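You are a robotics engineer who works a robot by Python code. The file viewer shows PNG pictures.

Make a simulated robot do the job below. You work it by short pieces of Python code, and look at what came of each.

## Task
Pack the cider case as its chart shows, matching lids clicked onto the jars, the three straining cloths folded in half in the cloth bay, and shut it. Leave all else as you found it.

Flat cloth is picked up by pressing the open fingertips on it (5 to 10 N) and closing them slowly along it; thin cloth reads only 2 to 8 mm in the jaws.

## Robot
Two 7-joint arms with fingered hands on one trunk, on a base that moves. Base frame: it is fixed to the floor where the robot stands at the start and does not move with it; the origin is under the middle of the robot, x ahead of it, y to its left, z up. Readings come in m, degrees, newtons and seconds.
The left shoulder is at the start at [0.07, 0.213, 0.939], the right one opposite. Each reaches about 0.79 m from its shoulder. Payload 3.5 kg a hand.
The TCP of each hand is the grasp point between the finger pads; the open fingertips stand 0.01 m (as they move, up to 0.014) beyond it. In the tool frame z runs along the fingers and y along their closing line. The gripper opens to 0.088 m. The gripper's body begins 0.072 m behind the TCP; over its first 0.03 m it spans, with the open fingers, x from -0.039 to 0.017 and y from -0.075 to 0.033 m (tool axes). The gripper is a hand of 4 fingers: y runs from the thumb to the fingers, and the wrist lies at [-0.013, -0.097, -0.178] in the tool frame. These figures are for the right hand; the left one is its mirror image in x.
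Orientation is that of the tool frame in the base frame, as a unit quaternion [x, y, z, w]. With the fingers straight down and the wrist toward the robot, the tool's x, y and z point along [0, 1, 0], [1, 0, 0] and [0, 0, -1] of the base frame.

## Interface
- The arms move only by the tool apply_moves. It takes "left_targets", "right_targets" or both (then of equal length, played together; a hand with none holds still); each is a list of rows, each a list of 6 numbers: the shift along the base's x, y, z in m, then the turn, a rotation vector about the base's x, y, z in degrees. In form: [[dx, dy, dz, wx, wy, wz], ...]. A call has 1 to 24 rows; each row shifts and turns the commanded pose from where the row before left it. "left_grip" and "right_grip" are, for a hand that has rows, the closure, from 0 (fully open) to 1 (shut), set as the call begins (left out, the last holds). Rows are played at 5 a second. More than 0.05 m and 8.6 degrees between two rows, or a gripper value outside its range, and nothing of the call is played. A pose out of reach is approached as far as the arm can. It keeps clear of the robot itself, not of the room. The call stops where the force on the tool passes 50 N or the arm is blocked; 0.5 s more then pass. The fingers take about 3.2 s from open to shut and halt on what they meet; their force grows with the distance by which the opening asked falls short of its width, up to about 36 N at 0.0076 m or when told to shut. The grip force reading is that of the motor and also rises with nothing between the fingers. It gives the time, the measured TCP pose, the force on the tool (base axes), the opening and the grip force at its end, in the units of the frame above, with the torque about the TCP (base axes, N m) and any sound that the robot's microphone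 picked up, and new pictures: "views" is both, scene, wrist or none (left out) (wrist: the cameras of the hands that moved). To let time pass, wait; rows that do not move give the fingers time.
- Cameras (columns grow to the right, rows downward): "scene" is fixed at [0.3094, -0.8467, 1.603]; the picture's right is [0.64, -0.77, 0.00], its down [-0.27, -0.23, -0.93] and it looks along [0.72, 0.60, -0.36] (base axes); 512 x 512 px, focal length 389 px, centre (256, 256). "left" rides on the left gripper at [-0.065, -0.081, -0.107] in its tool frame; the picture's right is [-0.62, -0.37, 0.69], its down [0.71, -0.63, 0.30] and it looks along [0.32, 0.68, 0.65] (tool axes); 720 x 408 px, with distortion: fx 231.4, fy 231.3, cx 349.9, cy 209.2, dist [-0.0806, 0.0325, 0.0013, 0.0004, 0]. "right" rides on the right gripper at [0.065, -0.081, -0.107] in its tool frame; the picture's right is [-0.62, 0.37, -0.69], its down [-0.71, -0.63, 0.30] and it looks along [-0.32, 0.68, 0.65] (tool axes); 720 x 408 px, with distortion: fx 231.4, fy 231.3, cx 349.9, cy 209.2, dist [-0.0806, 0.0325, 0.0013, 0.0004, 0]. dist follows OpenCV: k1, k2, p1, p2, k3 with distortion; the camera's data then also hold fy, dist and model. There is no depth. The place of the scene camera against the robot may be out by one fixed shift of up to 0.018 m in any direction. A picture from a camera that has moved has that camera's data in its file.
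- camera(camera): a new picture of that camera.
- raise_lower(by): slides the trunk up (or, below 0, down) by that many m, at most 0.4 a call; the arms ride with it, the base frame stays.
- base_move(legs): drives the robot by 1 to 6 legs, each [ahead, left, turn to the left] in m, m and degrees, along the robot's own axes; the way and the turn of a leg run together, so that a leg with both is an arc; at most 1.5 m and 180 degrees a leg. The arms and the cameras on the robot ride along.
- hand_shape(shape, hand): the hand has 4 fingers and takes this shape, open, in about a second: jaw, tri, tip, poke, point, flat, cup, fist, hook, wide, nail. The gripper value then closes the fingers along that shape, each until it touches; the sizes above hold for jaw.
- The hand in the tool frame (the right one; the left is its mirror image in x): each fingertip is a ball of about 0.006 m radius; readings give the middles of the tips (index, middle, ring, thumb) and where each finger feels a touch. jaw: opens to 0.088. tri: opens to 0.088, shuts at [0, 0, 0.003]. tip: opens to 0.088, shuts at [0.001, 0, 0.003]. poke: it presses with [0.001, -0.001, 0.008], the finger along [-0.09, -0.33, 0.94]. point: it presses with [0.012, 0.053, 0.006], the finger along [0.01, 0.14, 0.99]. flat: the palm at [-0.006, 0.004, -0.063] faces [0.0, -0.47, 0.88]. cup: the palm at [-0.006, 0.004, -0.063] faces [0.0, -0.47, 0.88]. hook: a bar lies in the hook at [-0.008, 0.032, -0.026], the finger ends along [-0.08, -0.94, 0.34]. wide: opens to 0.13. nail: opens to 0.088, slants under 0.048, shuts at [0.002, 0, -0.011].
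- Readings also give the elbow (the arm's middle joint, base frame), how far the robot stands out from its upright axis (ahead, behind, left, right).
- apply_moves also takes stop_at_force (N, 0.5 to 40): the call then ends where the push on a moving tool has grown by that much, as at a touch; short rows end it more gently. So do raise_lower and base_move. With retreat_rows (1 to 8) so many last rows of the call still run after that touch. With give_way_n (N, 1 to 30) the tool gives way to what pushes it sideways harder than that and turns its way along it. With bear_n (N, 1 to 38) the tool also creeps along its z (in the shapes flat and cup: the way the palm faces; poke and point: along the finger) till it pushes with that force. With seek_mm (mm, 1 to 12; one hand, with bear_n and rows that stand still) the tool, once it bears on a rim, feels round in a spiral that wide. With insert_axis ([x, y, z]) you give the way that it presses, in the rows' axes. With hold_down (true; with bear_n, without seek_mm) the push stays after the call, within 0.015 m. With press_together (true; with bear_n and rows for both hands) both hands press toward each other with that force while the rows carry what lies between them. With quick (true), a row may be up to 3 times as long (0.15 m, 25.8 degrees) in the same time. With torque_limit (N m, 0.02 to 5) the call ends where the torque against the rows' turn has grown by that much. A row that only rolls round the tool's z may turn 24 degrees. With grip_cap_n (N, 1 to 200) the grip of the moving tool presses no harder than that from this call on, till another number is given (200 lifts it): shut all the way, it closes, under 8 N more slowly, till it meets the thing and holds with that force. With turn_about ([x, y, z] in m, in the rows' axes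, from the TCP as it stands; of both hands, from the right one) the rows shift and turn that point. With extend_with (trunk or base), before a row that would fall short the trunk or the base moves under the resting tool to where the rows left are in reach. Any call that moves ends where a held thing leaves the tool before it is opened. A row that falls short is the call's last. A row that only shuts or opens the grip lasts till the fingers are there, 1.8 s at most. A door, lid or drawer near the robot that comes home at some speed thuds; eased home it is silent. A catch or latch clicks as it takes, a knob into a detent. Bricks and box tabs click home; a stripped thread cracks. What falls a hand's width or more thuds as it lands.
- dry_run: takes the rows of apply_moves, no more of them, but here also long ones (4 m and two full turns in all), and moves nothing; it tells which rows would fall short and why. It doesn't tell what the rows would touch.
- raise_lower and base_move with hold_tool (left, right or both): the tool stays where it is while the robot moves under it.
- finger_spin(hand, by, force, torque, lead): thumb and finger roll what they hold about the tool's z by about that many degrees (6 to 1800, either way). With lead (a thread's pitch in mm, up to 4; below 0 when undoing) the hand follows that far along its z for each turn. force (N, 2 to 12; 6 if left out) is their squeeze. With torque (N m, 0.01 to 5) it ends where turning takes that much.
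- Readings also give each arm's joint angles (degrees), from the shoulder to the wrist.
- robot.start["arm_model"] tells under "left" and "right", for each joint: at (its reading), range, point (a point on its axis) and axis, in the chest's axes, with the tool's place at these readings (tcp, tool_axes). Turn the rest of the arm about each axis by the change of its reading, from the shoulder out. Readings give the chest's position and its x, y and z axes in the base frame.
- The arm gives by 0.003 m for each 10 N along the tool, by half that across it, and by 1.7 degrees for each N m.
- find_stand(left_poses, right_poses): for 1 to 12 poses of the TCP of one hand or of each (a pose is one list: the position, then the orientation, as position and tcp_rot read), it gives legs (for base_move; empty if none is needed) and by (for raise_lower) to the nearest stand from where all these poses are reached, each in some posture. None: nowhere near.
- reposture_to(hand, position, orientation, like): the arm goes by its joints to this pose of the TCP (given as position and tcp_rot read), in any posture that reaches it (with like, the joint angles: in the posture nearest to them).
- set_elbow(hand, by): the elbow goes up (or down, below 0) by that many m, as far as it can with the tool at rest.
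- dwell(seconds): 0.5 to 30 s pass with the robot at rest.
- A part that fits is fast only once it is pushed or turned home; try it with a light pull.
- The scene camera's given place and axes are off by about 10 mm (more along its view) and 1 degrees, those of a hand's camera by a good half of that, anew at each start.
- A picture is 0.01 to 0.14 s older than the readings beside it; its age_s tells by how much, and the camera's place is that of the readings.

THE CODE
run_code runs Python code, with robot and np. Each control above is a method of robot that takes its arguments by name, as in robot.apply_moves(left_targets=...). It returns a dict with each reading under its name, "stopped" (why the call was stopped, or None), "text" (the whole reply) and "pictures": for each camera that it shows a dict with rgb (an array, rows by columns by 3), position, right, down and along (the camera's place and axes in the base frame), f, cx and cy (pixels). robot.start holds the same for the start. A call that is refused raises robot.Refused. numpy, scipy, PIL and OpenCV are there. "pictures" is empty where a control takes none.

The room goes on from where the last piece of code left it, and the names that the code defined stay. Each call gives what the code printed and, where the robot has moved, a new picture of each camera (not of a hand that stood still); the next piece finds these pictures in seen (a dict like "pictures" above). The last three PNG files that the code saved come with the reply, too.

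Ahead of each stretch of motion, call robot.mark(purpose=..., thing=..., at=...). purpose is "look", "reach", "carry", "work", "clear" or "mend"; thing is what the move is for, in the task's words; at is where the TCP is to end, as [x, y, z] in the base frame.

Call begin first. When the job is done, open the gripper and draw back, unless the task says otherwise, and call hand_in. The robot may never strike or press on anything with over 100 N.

Request:
begin()

```text
The code runs in /workdir/runs/start0.
time: 0.0
left_position: [0.4642, 0.2985, 1.1655]
left_tcp_rot: [0.708, 0.706, 0.0, 0.005]
left_ft_force: [0.0, 0.0, 0.0]
left_moment: [0.0, 0.0, 0.0]
left_finger_gap: 0.0876
left_finger_force: 0.0
left_shape: jaw
left_fingertips: [[-0.0046, 0.0487, 0.0021], [0.0091, 0.0494, 0.0028], [0.0234, 0.0502, 0.0005], [-0.0001, -0.0499, 0.0012]]
left_joint angles: [168.9, 14.1, 23.8, 51.9, 77.9, -63.0, -70.1]
left_elbow: [0.152, 0.2741, 1.2181]
right_position: [0.534, -0.171, 1.2129]
right_tcp_rot: [0.706, 0.708, 0.002, -0.002]
right_ft_force: [0.0, 0.0, 0.0]
right_moment: [0.0, 0.0, 0.0]
right_finger_gap: 0.0876
right_finger_force: 0.0
right_shape: jaw
right_fingertips: [[0.0047, 0.0488, 0.0019], [-0.0095, 0.0505, 0.0027], [-0.0231, 0.0498, -0.0007], [-0.0003, -0.0504, 0.001]]
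right_joint angles: [151.9, -6.1, 1.3, 21.6, 29.5, -93.4, -23.3]
right_elbow: [0.2342, -0.181, 1.1839]
trunk travel left (down, up): [-0.502, 0.338]
robot x, y, heading: [0.0032, -0.002, -0.0]
stands out: [0.6, 0.26, 0.36, 0.27]
chest position: [0.0024, 0.0004, 0.9389]
chest axes: [[1.0, 0.0, -0.0027], [0.0, 1.0, -0.0006], [0.0027, 0.0006, 1.0]]
at 0 s; pictures: scene, right, left
```

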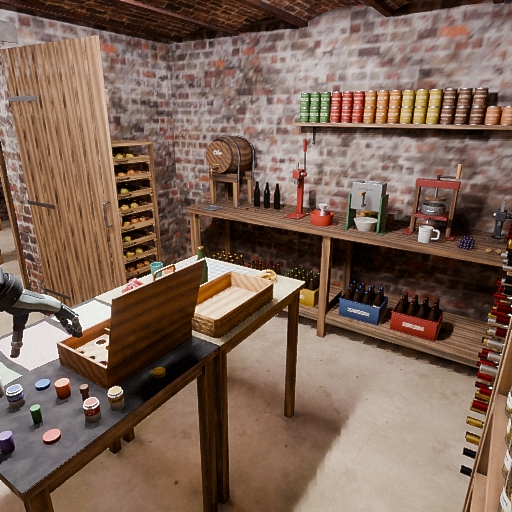

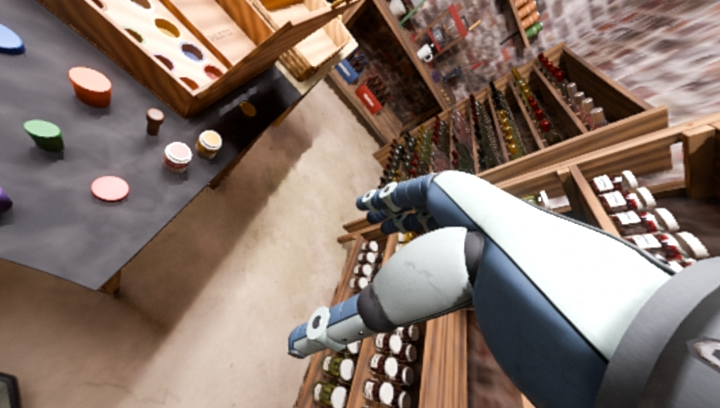

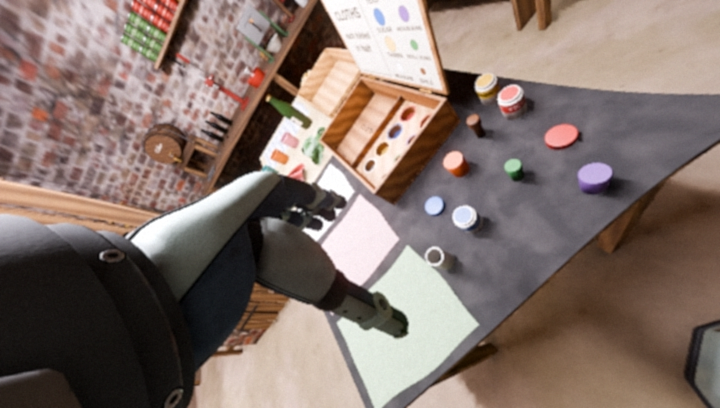

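```python
import numpy as np, cv2, json
from PIL import Image
S=robot.start
print(S.keys())
for k,p in S['pictures'].items():
    print(k,{kk:(v if kk!='rgb' else v.shape) for kk,v in p.items()})
print(json.dumps(S['arm_model'],default=lambda o: o.tolist() if hasattr(o,'tolist') else str(o)))
def save(img,name,box=None,s=3):
    im=Image.fromarray(img)
    if box: im=im.crop(box)
    im=im.resize((int(im.width*s),int(im.height*s)),Image.LANCZOS); im.save(name)
P0=S['pictures']
save(P0['scene']['rgb'],'a.png',(0,230,320,512),4)
save(P0['left']['rgb'],'b.png',(280,0,660,300),4)
save(P0['right']['rgb'],'c.png',(0,0,360,260),4)
```

```text
dict_keys(['stopped', 'text', 'time', 'left_position', 'left_tcp_rot', 'left_ft_force', 'left_moment', 'left_finger_gap', 'left_finger_force', 'left_shape', 'left_fingertips', 'left_joint angles', 'left_elbow', 'right_position', 'right_tcp_rot', 'right_ft_force', 'right_moment', 'right_finger_gap', 'right_finger_force', 'right_shape', 'right_fingertips', 'right_joint angles', 'right_elbow', 'trunk travel left (down, up)', 'robot x, y, heading', 'stands out', 'chest position', 'chest axes', 'pictures', 'arm_model'])
scene {'position': array([ 0.3094, -0.8467,  1.603 ]), 'right': array([ 0.6376, -0.7704,  0.    ]), 'down': array([-0.2747, -0.2273, -0.9343]), 'along': array([ 0.7197,  0.5957, -0.3566]), 'f': 389.4, 'cx': 256.0, 'cy': 256.0, 'age_s': 0.053, 'rgb': (512, 512, 3)}
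right {'position': array([ 0.4522, -0.1064,  1.3206]), 'right': array([ 0.3699, -0.6218,  0.6904]), 'down': array([-0.6271, -0.7153, -0.3083]), 'along': array([ 0.6855, -0.3189, -0.6546]), 'f': 231.4, 'cx': 349.9, 'cy': 209.2, 'fy': 231.3, 'dist': array([-0.0806,  0.0325,  0.0013,  0.0004,  0.    ]), 'model': 'radial', 'age_s': 0.054, 'rgb': (408, 720, 3)}
left {'position': array([0.3811, 0.2346, 1.2724]), 'right': array([-0.3647, -0.624 , -0.6911]), 'down': array([-0.6269,  0.7133, -0.3134]), 'along': array([ 0.6885,  0.3189, -0.6513]), 'f': 231.4, 'cx': 349.9, 'cy': 209.2, 'fy': 231.3, 'dist': array([-0.0806,  0.0325,  0.0013,  0.0004,  0.    ]), 'model': 'radial', 'age_s': 0.048, 'rgb': (408, 720, 3)}
{"left": {"at": [168.89, 14.12, 23.76, 51.91, 77.89, -63.01, -70.09], "range": [[-66.0, 170.0], [-23.0, 147.0], [-147.0, 147.0], [2.0, 144.0], [-84.0, 84.0], [-115.0, 115.0], [-172.0, 172.0]], "point": [[0.0675, 0.1449, 0.0004], [0.0675, 0.2124, 0.0005], [0.0838, 0.2339, 0.0848], [0.1484, 0.2729, 0.2792], [0.3213, 0.2506, 0.4189], [0.359, 0.311, 0.406], [0.3926, 0.3106, 0.3625]], "axis": [[0.0, -1.0, -0.0006], [-0.9818, -0.0001, 0.19], [-0.1842, -0.2435, -0.9522], [0.3531, 0.8878, -0.2953], [-0.4209, 0.4326, 0.7973], [0.7429, -0.3399, 0.5766], [-0.6113, 0.0065, 0.7914]], "slides": [false, false, false, false, false, false, false], "tcp": [0.4579, 0.297, 0.2295], "tool_axes": [[0.0034, 1.0, -0.0056], [0.9999, -0.0033, 0.0119], [0.0119, -0.0056, -0.9999]]}, "right": {"at": [151.93, -6.1, 1.3, 21.63, 29.49, -93.36, -23.28], "range": [[-66.0, 170.0], [-23.0, 147.0], [-147.0, 147.0], [2.0, 144.0], [-84.0, 84.0], [-115.0, 115.0], [-172.0, 172.0]], "point": [[0.0675, -0.1459, 0.0003], [0.0675, -0.2134, 0.0002], [0.1087, -0.2041, 0.078], [0.2304, -0.1816, 0.2459], [0.3796, -0.1574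, 0.4105], [0.4298, -0.1861, 0.454], [0.4631, -0.1858, 0.4103]], "axis": [[0.0, -1.0, -0.0006], [0.8836, 0.0003, -0.4682], [0.4655, 0.1057, 0.8787], [-0.0698, 0.9941, -0.0826], [0.6486, -0.0177, -0.761], [-0.3123, -0.9179, -0.2448], [0.6067, 0.0056, -0.7949]], "slides": [false, false, false, false, false, false, false], "tcp": [0.5277, -0.1723, 0.2768], "tool_axes": [[-0.002, 1.0, 0.0055], [1.0, 0.002, 0.0062], [0.0062, 0.0055, -1.0]]}}
at 0 s; pictures: a.png, b.png, c.png
```

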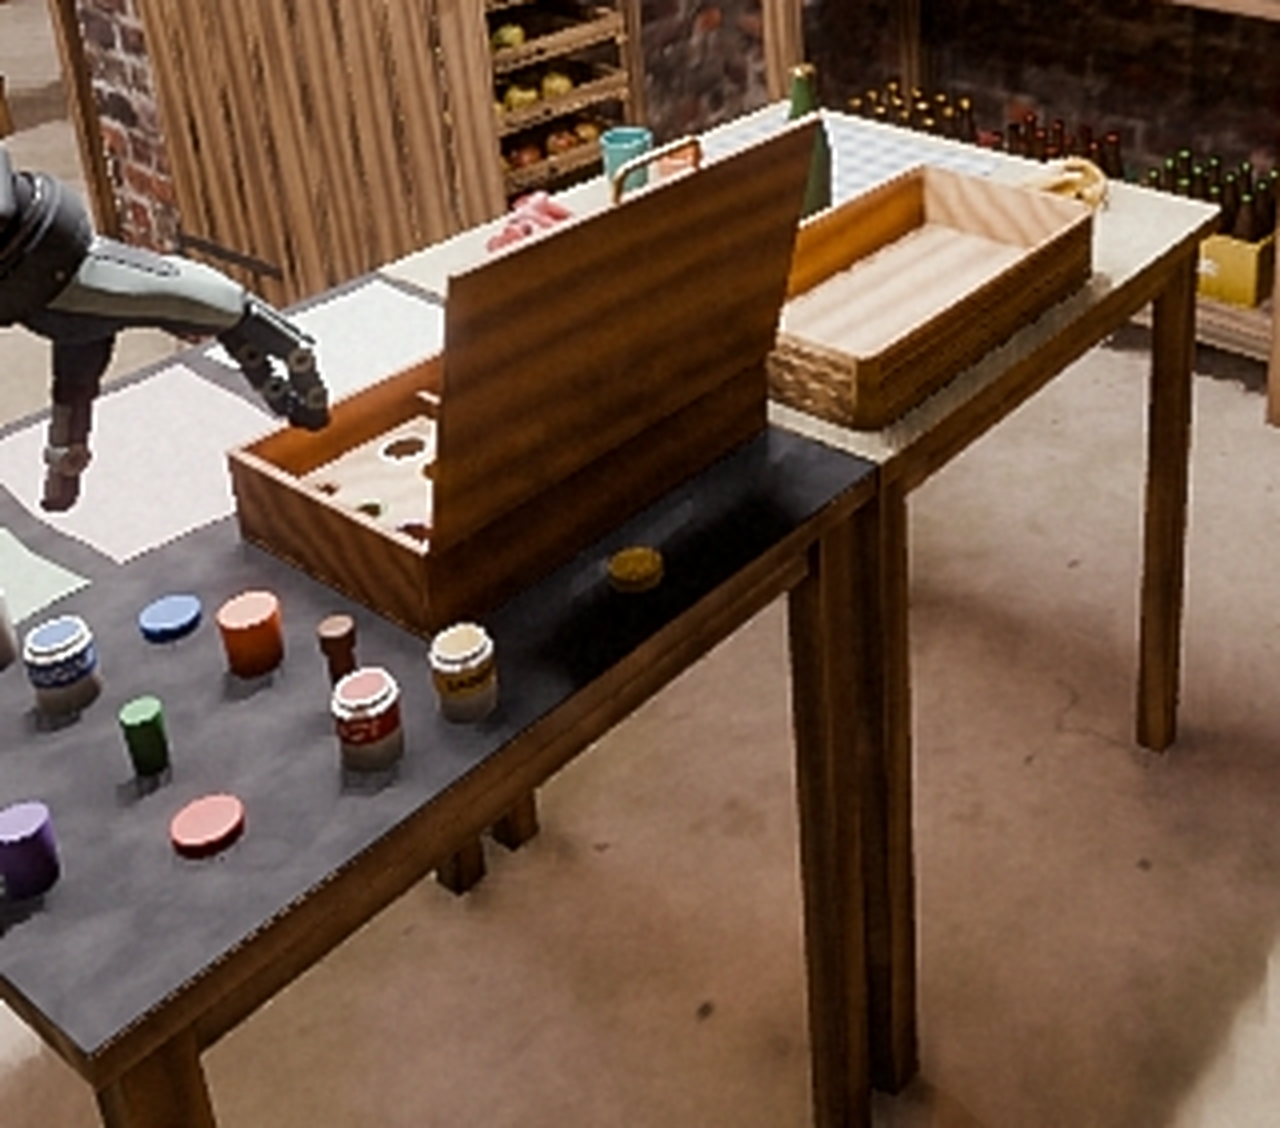

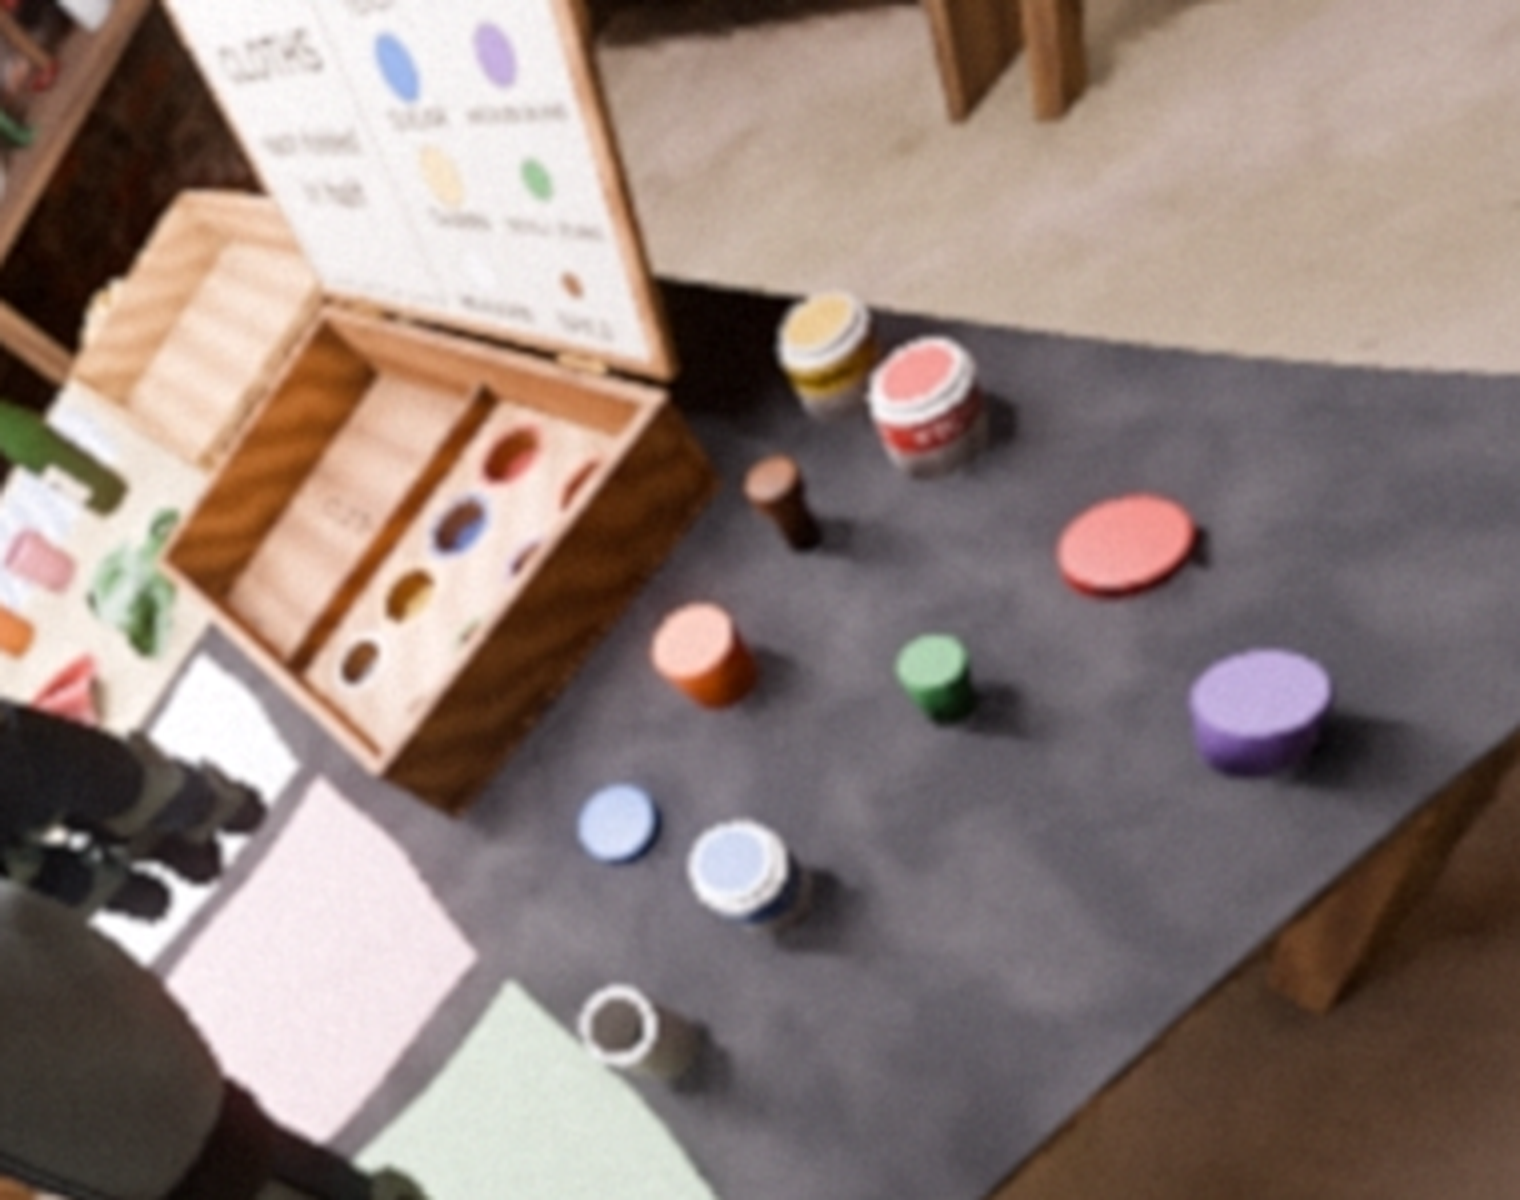

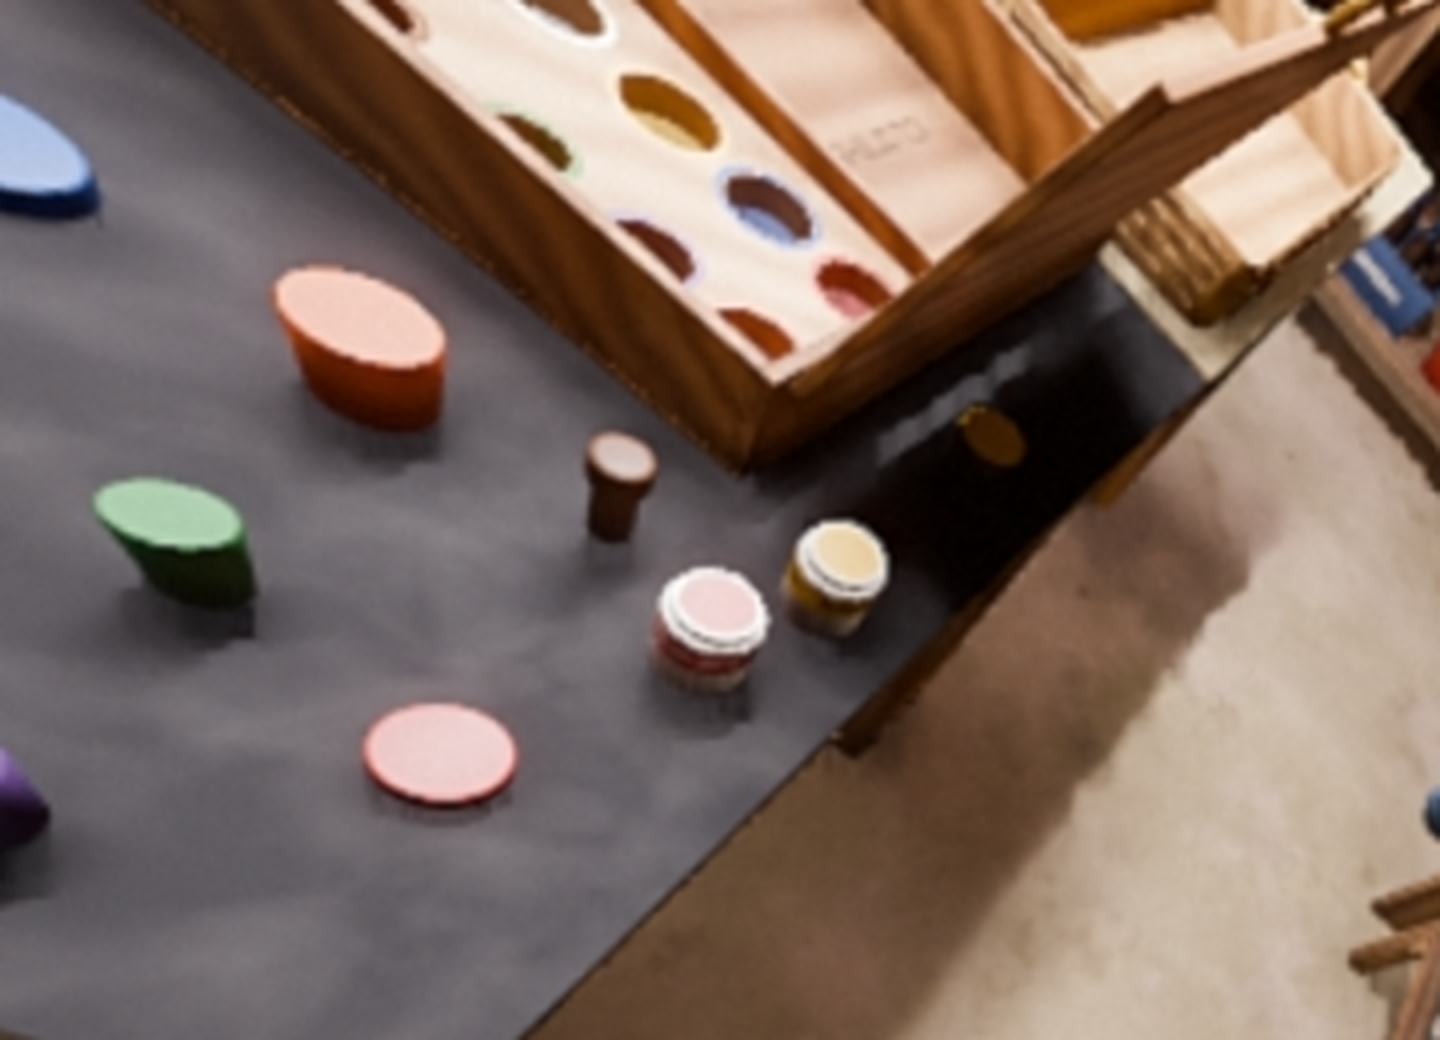

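```python
np.set_printoptions(precision=4,suppress=True,linewidth=160)
from scipy.spatial.transform import Rotation as Rot
def Kmat(p): return np.array([[p['f'],0,p['cx']],[0,p.get('fy',p['f']),p['cy']],[0,0,1.]])
def Rcam(p):
    M=np.array([p['right'],p['down'],p['along']]).T
    U,_,Vt=np.linalg.svd(M); return U@Vt
def ray(p,uv):
    uv=np.array(uv,float).reshape(1,1,2)
    d=p.get('dist',None)
    if d is not None:
        n=cv2.undistortPointsIter(uv,Kmat(p),np.array(d,float),None,None,(cv2.TERM_CRITERIA_COUNT|cv2.TERM_CRITERIA_EPS,50,1e-9))[0,0]
    else: n=np.array([(uv[0,0,0]-p['cx'])/p['f'],(uv[0,0,1]-p['cy'])/p['f']])
    v=Rcam(p)@np.array([n[0],n[1],1.]); return np.array(p['position'],float),v/np.linalg.norm(v)
def proj(p,X):
    X=np.atleast_2d(np.array(X,float))
    c=(X-np.array(p['position']))@Rcam(p)
    x=c[:,0]/c[:,2]; y=c[:,1]/c[:,2]
    d=p.get('dist',None)
    if d is not None:
        k1,k2,p1,p2,k3=d; r2=x*x+y*y; f=1+k1*r2+k2*r2*r2+k3*r2**3
        x,y=x*f+2*p1*x*y+p2*(r2+2*x*x), y*f+p1*(r2+2*y*y)+2*p2*x*y
    o=np.stack([x*p['f']+p['cx'],y*p.get('fy',p['f'])+p['cy']],1)
    o[c[:,2]<0.005]=-1e4
    return o
def onz(p,uv,z):
    o,v=ray(p,uv); return o+v*(z-o[2])/v[2]
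def tri(obs):
    A=np.zeros((3,3));b=np.zeros(3)
    for p,uv in obs:
        o,v=ray(p,uv); M=np.eye(3)-np.outer(v,v); A+=M;b+=M@o
    X=np.linalg.solve(A,b)
    return X,[np.round(proj(p,X)[0]-np.array(uv),1).tolist() for p,uv in obs]
def avgpic(cam,n=6):
    ps=[robot.camera(camera=cam)['pictures'][cam] for i in range(n)]
    p=dict(ps[-1]); p['rgb']=np.mean([q['rgb'].astype(float) for q in ps],0).round().astype(np.uint8); return p
A0={c:avgpic(c) for c in ['scene','left','right']}
sc=lambda x,y:((x+.5)/4-.5,(y+.5)/4-.5+230)
lf=lambda x,y:((x+.5)/4-.5+280,(y+.5)/4-.5)
rt=lambda x,y:((x+.5)/4-.5,(y+.5)/4-.5)
pts={'redlid':[(207,820),(1126,542),(440,751)],
'orange':[(248,610),(696,640),(360,316)],
'green':[(141,712),(933,662),(170,513)],
'brown':[(337,627),(773,479),(621,458)],
'redjar':[(366,686),(921,373),(717,604)],
'yeljar':[(462,639),(824,325),(843,555)],
'bluejar':[(58,634),(735,861),None],
'bluelid':[(170,612),(617,821),None],
'yellid':[(635,563),None,(993,435)],
'purple':[(20,821),(1260,692),None],
'case_back_top':[(428,556),(667,397),(772,385)],
'case_back_bot':[(428,632),(720,483),(745,473)],
'case_front_top':[(230,456),(381,773),None],
'case_front_bot':[(242,541),(457,815),None],
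'pinkcorner':[(122,562),(477,958),None],
'greencorner':[(91,582),(511,980),None],
'whitewell':[(405,447),(360,662),None],
}
for k,v in pts.items():
    obs=[(A0[c],f(*u)) for c,f,u in zip(['scene','left','right'],[sc,lf,rt],v) if u]
    print(k,*tri(obs))
    if len(obs)==3: print('    LR',*tri(obs[1:]))
save(A0['scene']['rgb'],'a.png',(0,230,320,512),4)
save(A0['left']['rgb'],'b.png',(300,0,480,130),8)
save(A0['left']['rgb'],'c.png',(240,120,520,408),4)
```

```text
redlid [0.5744 0.0456 0.8279] [[2.5, -3.7], [4.3, 3.5], [1.4, 1.7]]
    LR [0.5759 0.0468 0.8376] [[2.3, 0.7], [1.5, -1.6]]
orange [0.6693 0.1816 0.8667] [[1.2, -4.1], [2.4, 3.2], [3.5, 5.0]]
    LR [0.6665 0.1811 0.881 ] [[0.7, 0.3], [0.6, -0.7]]
green [0.576 0.133 0.864] [[2.0, -3.8], [3.6, 3.8], [4.0, 3.4]]
    LR [0.5765 0.1332 0.8753] [[1.8, 0.7], [2.0, -1.6]]
brown [0.6965 0.1014 0.8753] [[1.4, -4.0], [2.6, 2.9], [1.1, 3.2]]
    LR [0.695  0.1024 0.8865] [[0.8, 0.3], [0.5, -0.7]]
redjar [0.6794 0.0314 0.8723] [[1.5, -3.6], [2.4, 2.8], [0.6, 2.4]]
    LR [0.6788 0.0331 0.8818] [[0.8, 0.3], [0.5, -0.6]]
yeljar [0.7456 0.0238 0.8721] [[1.0, -3.3], [1.7, 2.2], [0.2, 2.4]]
    LR [0.7439 0.0256 0.881 ] [[0.3, 0.1], [0.2, -0.2]]
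bluejar [0.5686 0.2438 0.8704] [[2.4, -2.5], [4.0, 3.0]]
bluelid [0.649  0.2706 0.8286] [[2.4, -3.1], [4.1, 2.9]]
yellid [0.9182 0.0606 0.8203] [[1.4, -3.6], [-2.7, 3.5]]
purple [0.489  0.087  0.8632] [[3.3, -2.6], [6.8, 3.5]]
case_back_top [0.766  0.0966 0.8988] [[0.8, -4.1], [2.2, 2.8], [1.0, 3.6]]
    LR [0.7623 0.098  0.9109] [[0.5, 0.2], [0.3, -0.5]]
case_back_bot [0.7615 0.0982 0.8307] [[2.3, -3.6], [2.2, 1.2], [-2.2, 1.9]]
    LR [0.7668 0.0988 0.8333] [[-0.1, -0.0], [-0.0, 0.1]]
case_front_top [0.7356 0.3374 0.8969] [[1.6, -3.4], [4.3, 2.5]]
case_front_bot [0.7337 0.3362 0.8195] [[2.4, -4.2], [5.0, 3.2]]
pinkcorner [0.6571 0.3831 0.8156] [[2.2, -3.0], [3.7, 2.8]]
greencorner [0.6309 0.3743 0.8159] [[2.5, -3.0], [3.9, 3.1]]
whitewell [0.8674 0.3139 0.85  ] [[1.2, -3.5], [3.9, 2.1]]
at 0 s; pictures: a.png, b.png, c.png
```

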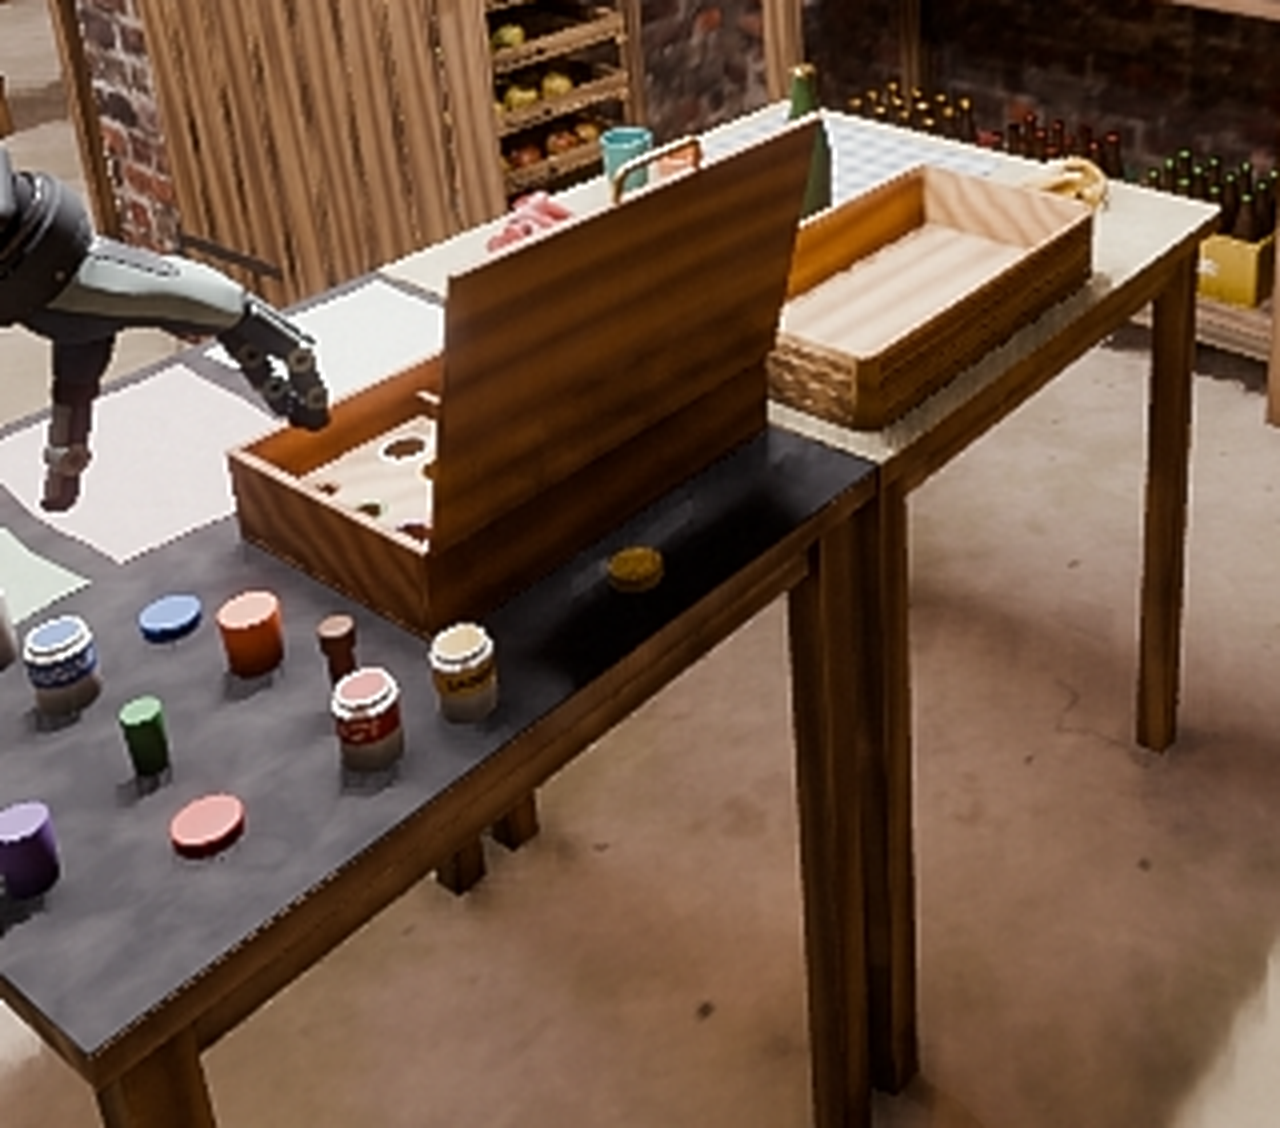

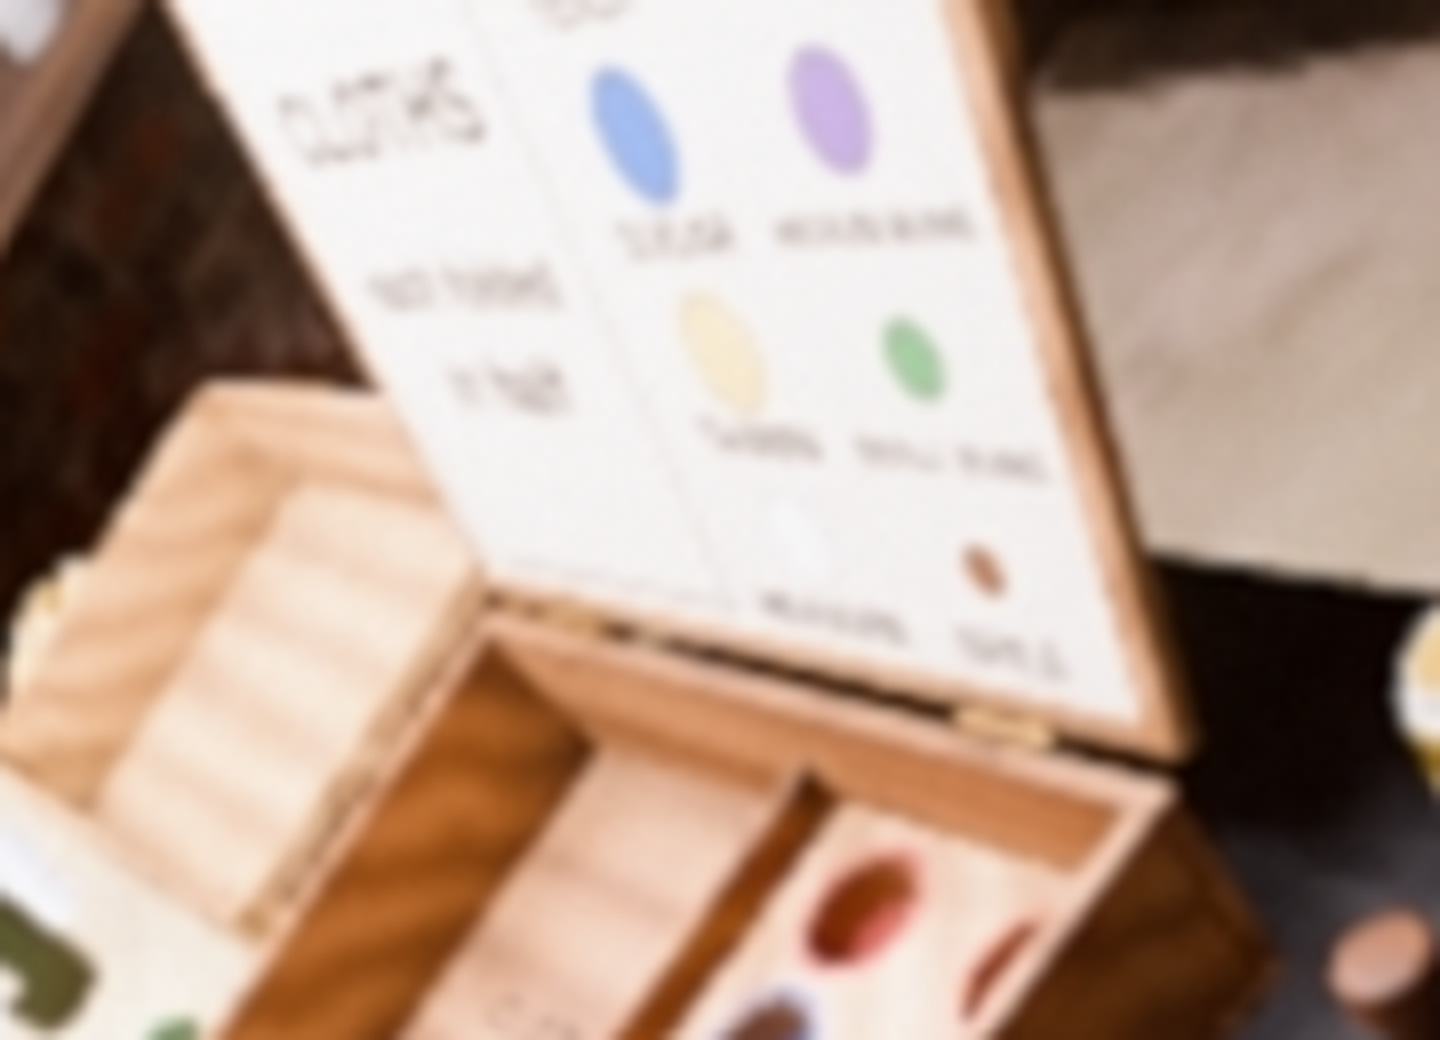

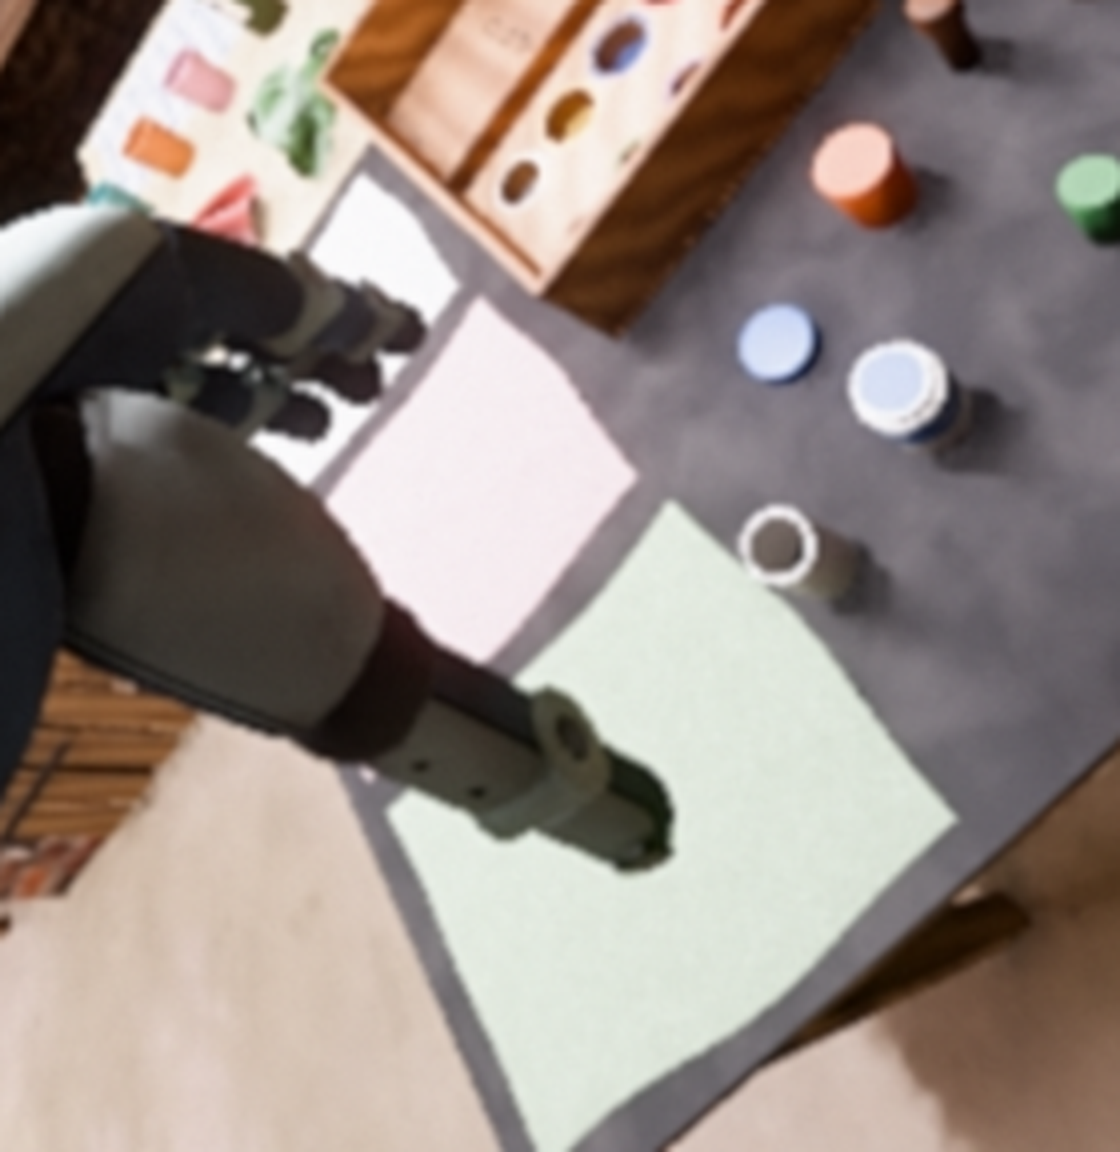

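```python
def ortho(p,z,xr,yr,res=0.001,grid=0.05,name=None):
    # up = +x, left = +y
    xs=np.arange(xr[1],xr[0],-res); ys=np.arange(yr[1],yr[0],-res)
    Y,X=np.meshgrid(ys,xs)
    P=np.stack([X.ravel(),Y.ravel(),np.full(X.size,z)],1)
    uv=proj(p,P).reshape(X.shape+(2,)).astype(np.float32)
    im=cv2.remap(p['rgb'],uv[...,0],uv[...,1],cv2.INTER_CUBIC)
    im=np.ascontiguousarray(im)
    if grid:
        ov=im.copy()
        for x in np.arange(np.ceil(xr[0]/grid)*grid,xr[1],grid):
            r=int(round((xr[1]-x)/res)); cv2.line(ov,(0,r),(im.shape[1],r),(0,255,255),1); cv2.putText(im,'%.3f'%x,(2,r-2),0,0.4,(255,255,0),1);cv2.putText(ov,'%.3f'%x,(2,r-2),0,0.4,(255,255,0),1)
        for y in np.arange(np.ceil(yr[0]/grid)*grid,yr[1],grid):
            c=int(round((yr[1]-y)/res)); cv2.line(ov,(c,0),(c,im.shape[0]),(0,255,255),1); cv2.putText(im,'%.3f'%y,(c+2,12),0,0.4,(255,255,0),1);cv2.putText(ov,'%.3f'%y,(c+2,12),0,0.4,(255,255,0),1)
        im=cv2.addWeighted(im,0.7,ov,0.3,0)
    if name: Image.fromarray(im).save(name)
    return im
ortho(A0['left'],0.825,(0.3,1.4),(-0.2,0.85),0.001,0.1,'a.png')
ortho(A0['scene'],0.81,(0.3,1.4),(-0.2,0.85),0.001,0.1,'b.png')
ortho(A0['right'],0.825,(0.3,1.4),(-0.2,0.85),0.001,0.1,'c.png');
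```

```text
at 0 s; pictures: a.png, b.png, c.png
```

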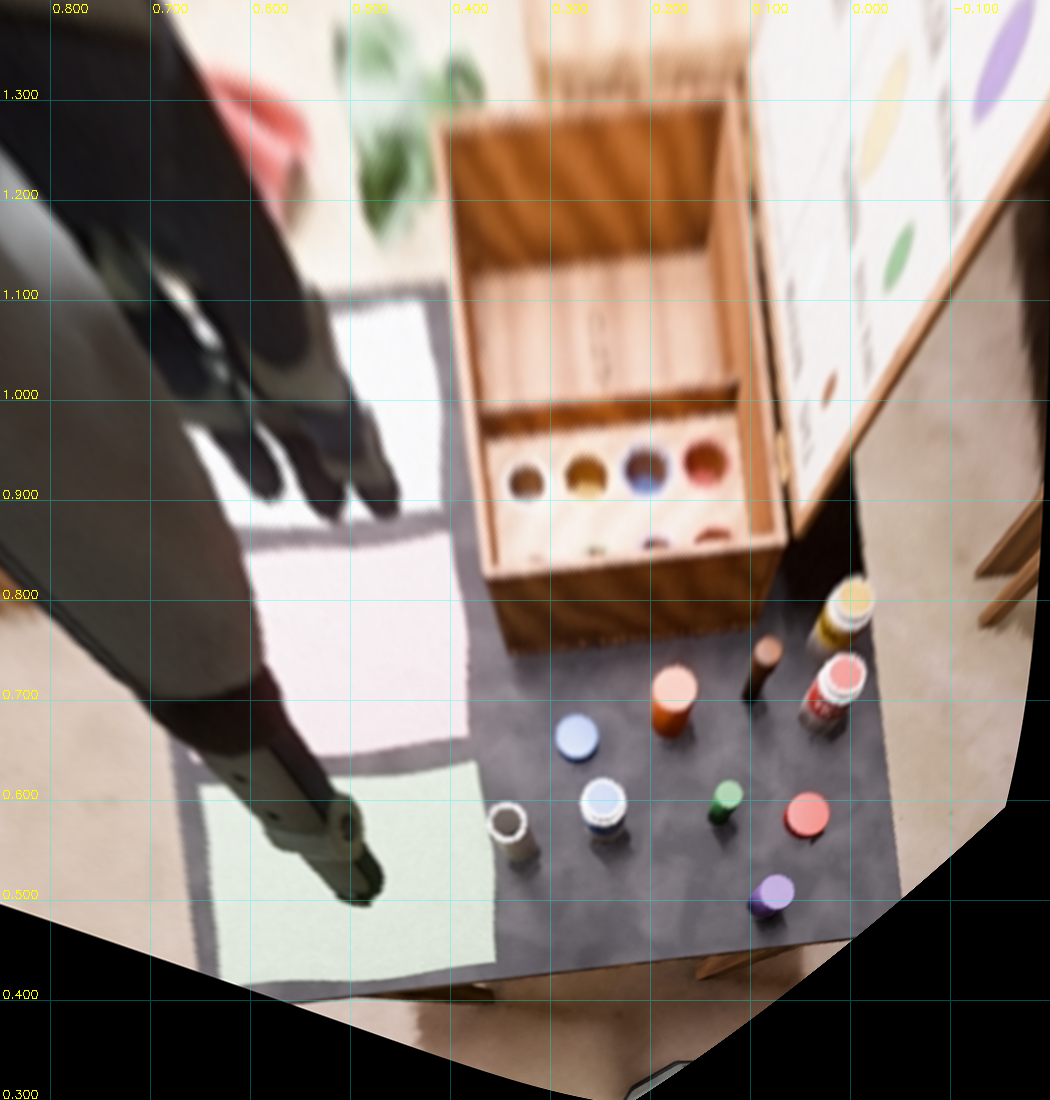

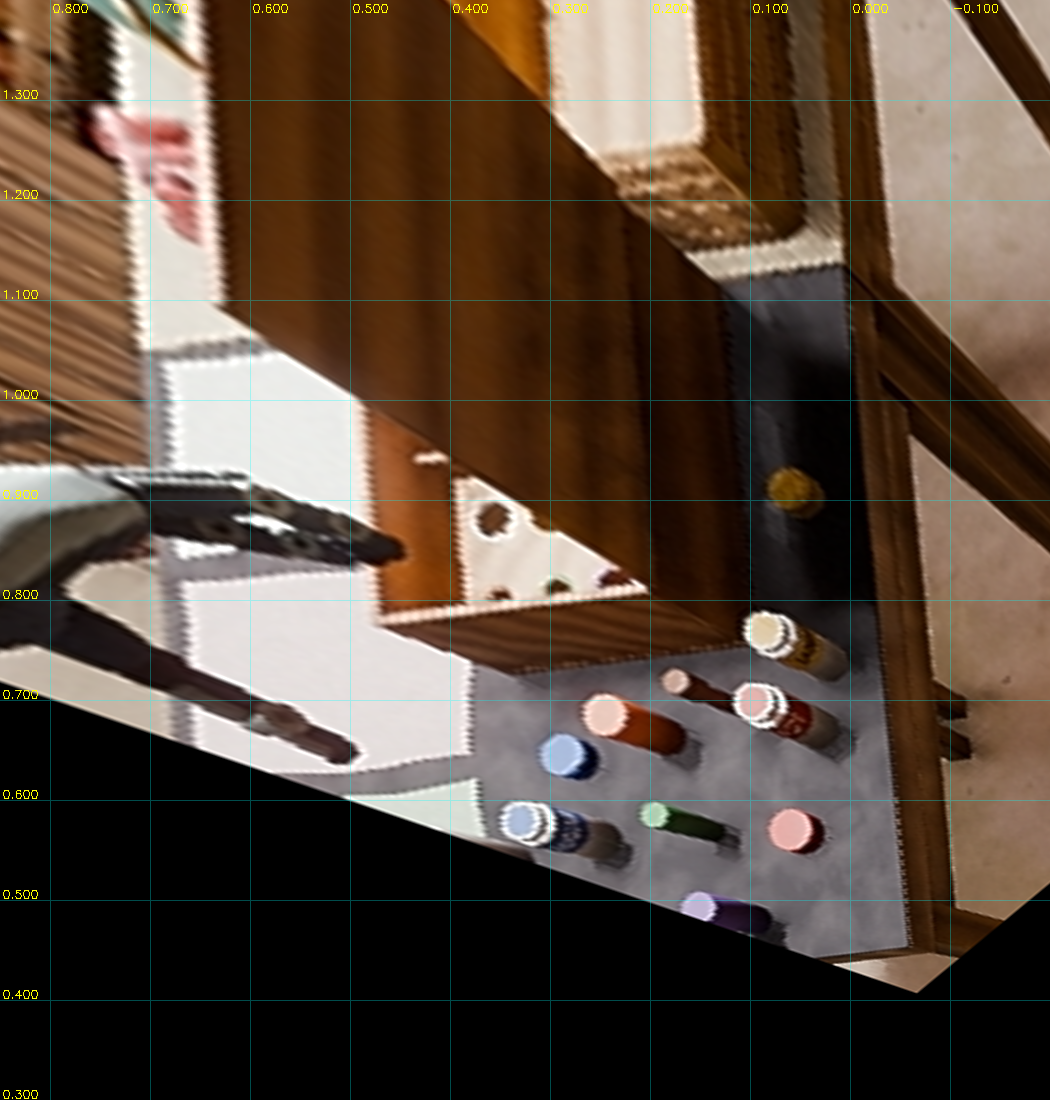

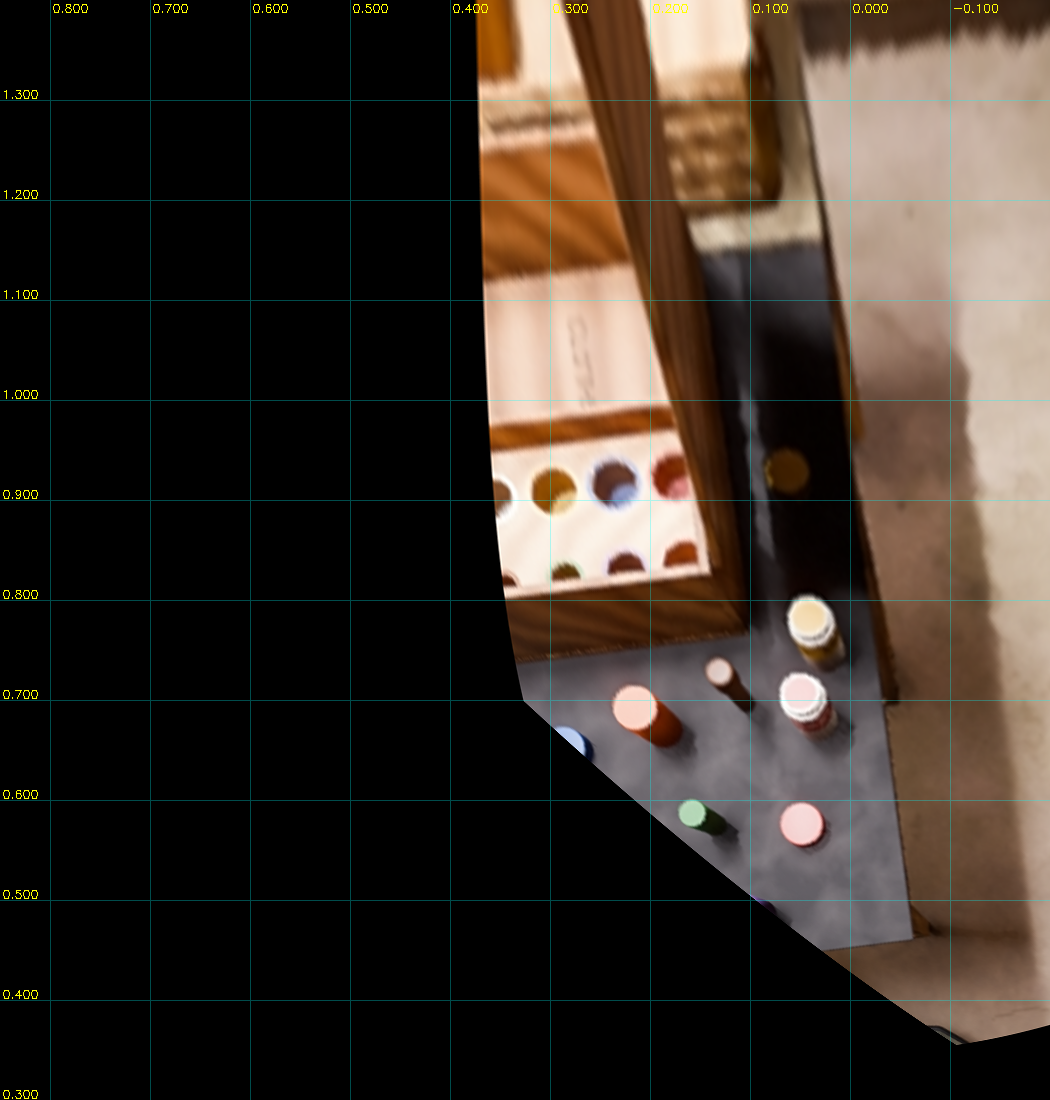

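```python
print('lid top near corner',tri([(A0['scene'],sc(449,277)),(A0['right'],rt(1160,90))]))
save(A0['left']['rgb'],'a.png',(560,150,720,408),4)
save(A0['right']['rgb'],'b.png',(0,240,200,408),4)
for z in [0.1,0.2,0.3,0.4]:
    print(z,[onz(A0['left'],uv,z) for uv in [(692,326),(686,375),(715,318),(710,405)]],[onz(A0['right'],uv,z) for uv in [(0,372),(17,378),(20,405)]])
print('leg floor',onz(A0['scene'],(209,530),0), onz(A0['scene'],(223,502),0), onz(A0['scene'],(115,452),0), onz(A0['scene'],(129,441),0),onz(A0['scene'],(289,417),0))
print('leg L', onz(A0['left'],(610,252),0), onz(A0['left'],(496,348),0), onz(A0['left'],(519,29),0),onz(A0['left'],(543,29),0))
print('leg R', onz(A0['right'],(116,294),0))
print('door', onz(A0['scene'],(75,303),0),onz(A0['scene'],(126,285),0),onz(A0['scene'],(45,300),0), onz(A0['scene'],(20,283),0))
R0=np.array([[0,1,0],[1,0,0],[0,0,-1.]]).T
def Rdown(yaw=0,pitch=0,roll=0):
    # pitch>0: fingers lean forward; yaw about base z
    return (Rot.from_euler('z',yaw,degrees=True)*Rot.from_euler('y',-pitch,degrees=True)*Rot.from_euler('x',roll,degrees=True)).as_matrix()@R0
def pose(p,R): return list(map(float,p))+Rot.from_matrix(R).as_quat().tolist()
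for P in [[0.89,0.15,0.88],[0.87,0.32,0.88],[1.0,0.25,0.86]]:
    print(P,robot.find_stand(right_poses=[pose(P,Rdown(6))])['text'])
    print(P,robot.find_stand(left_poses=[pose(P,Rdown(6))])['text'])
```

```text
lid top near corner (array([0.7721, 0.0236, 1.1448]), [[0.1, -3.3], [-2.9, 6.7]])
0.1 [array([0.2751, 0.0773, 0.1   ]), array([0.2062, 0.1881, 0.1   ]), array([0.2767, 0.0324, 0.1   ]), array([0.1611, 0.213 , 0.1   ])] [array([ 0.2616, -0.0334,  0.1   ]), array([ 0.2588, -0.0711,  0.1   ]), array([ 0.2224, -0.132 ,  0.1   ])]
0.2 [array([0.2841, 0.0907, 0.2   ]), array([0.2211, 0.1921, 0.2   ]), array([0.2856, 0.0496, 0.2   ]), array([0.1799, 0.2149, 0.2   ])] [array([ 0.2772, -0.0394,  0.2   ]), array([ 0.2746, -0.074 ,  0.2   ]), array([ 0.2412, -0.1299,  0.2   ])]
0.3 [array([0.2932, 0.1042, 0.3   ]), array([0.236 , 0.1961, 0.3   ]), array([0.2945, 0.0669, 0.3   ]), array([0.1987, 0.2167, 0.3   ])] [array([ 0.2928, -0.0454,  0.3   ]), array([ 0.2905, -0.0769,  0.3   ]), array([ 0.26  , -0.1278,  0.3   ])]
0.4 [array([0.3022, 0.1176, 0.4   ]), array([0.2509, 0.2   , 0.4   ]), array([0.3034, 0.0841, 0.4   ]), array([0.2174, 0.2185, 0.4   ])] [array([ 0.3084, -0.0514,  0.4   ]), array([ 0.3063, -0.0798,  0.4   ]), array([ 0.2788, -0.1257,  0.4   ])]
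leg floor [ 1.02   -0.0108  0.    ] [1.1427 0.0293 0.    ] [ 0.9891  0.6272 -0.    ] [1.073  0.6332 0.    ] [1.734 0.095 0.   ]
leg L [0.496  0.0013 0.    ] [0.436  0.5803 0.    ] [ 1.6511 -0.7947  0.    ] [ 1.5052 -0.8024  0.    ]
leg R [ 0.4968 -0.0467  0.    ]
door [1.6422 2.3173 0.    ] [2.1391 2.2979 0.    ] [1.4999 2.5785 0.    ] [1.505 3.136 0.   ]
[0.89, 0.15, 0.88] legs: [[0.225, 0.225, 0.0], [0.0, 0.0, 15.0]]
by: 0.0
[0.89, 0.15, 0.88] legs: [[0.15, 0.0, 0.0], [0.0, 0.0, -30.0]]
by: 0.1
[0.87, 0.32, 0.88] legs: [[0.3, 0.3, 0.0]]
by: 0.1
[0.87, 0.32, 0.88] legs: [[0.225, 0.15, 0.0], [0.0, 0.0, -15.0]]
by: 0.0
[1.0, 0.25, 0.86] legs: [[0.3, 0.225, 0.0], [0.0, 0.0, 30.0]]
by: 0.1
[1.0, 0.25, 0.86] legs: [[0.3, 0.225, 0.0], [0.0, 0.0, -30.0]]
by: 0.1
at 0 s; pictures: scene, a.png, b.png
```

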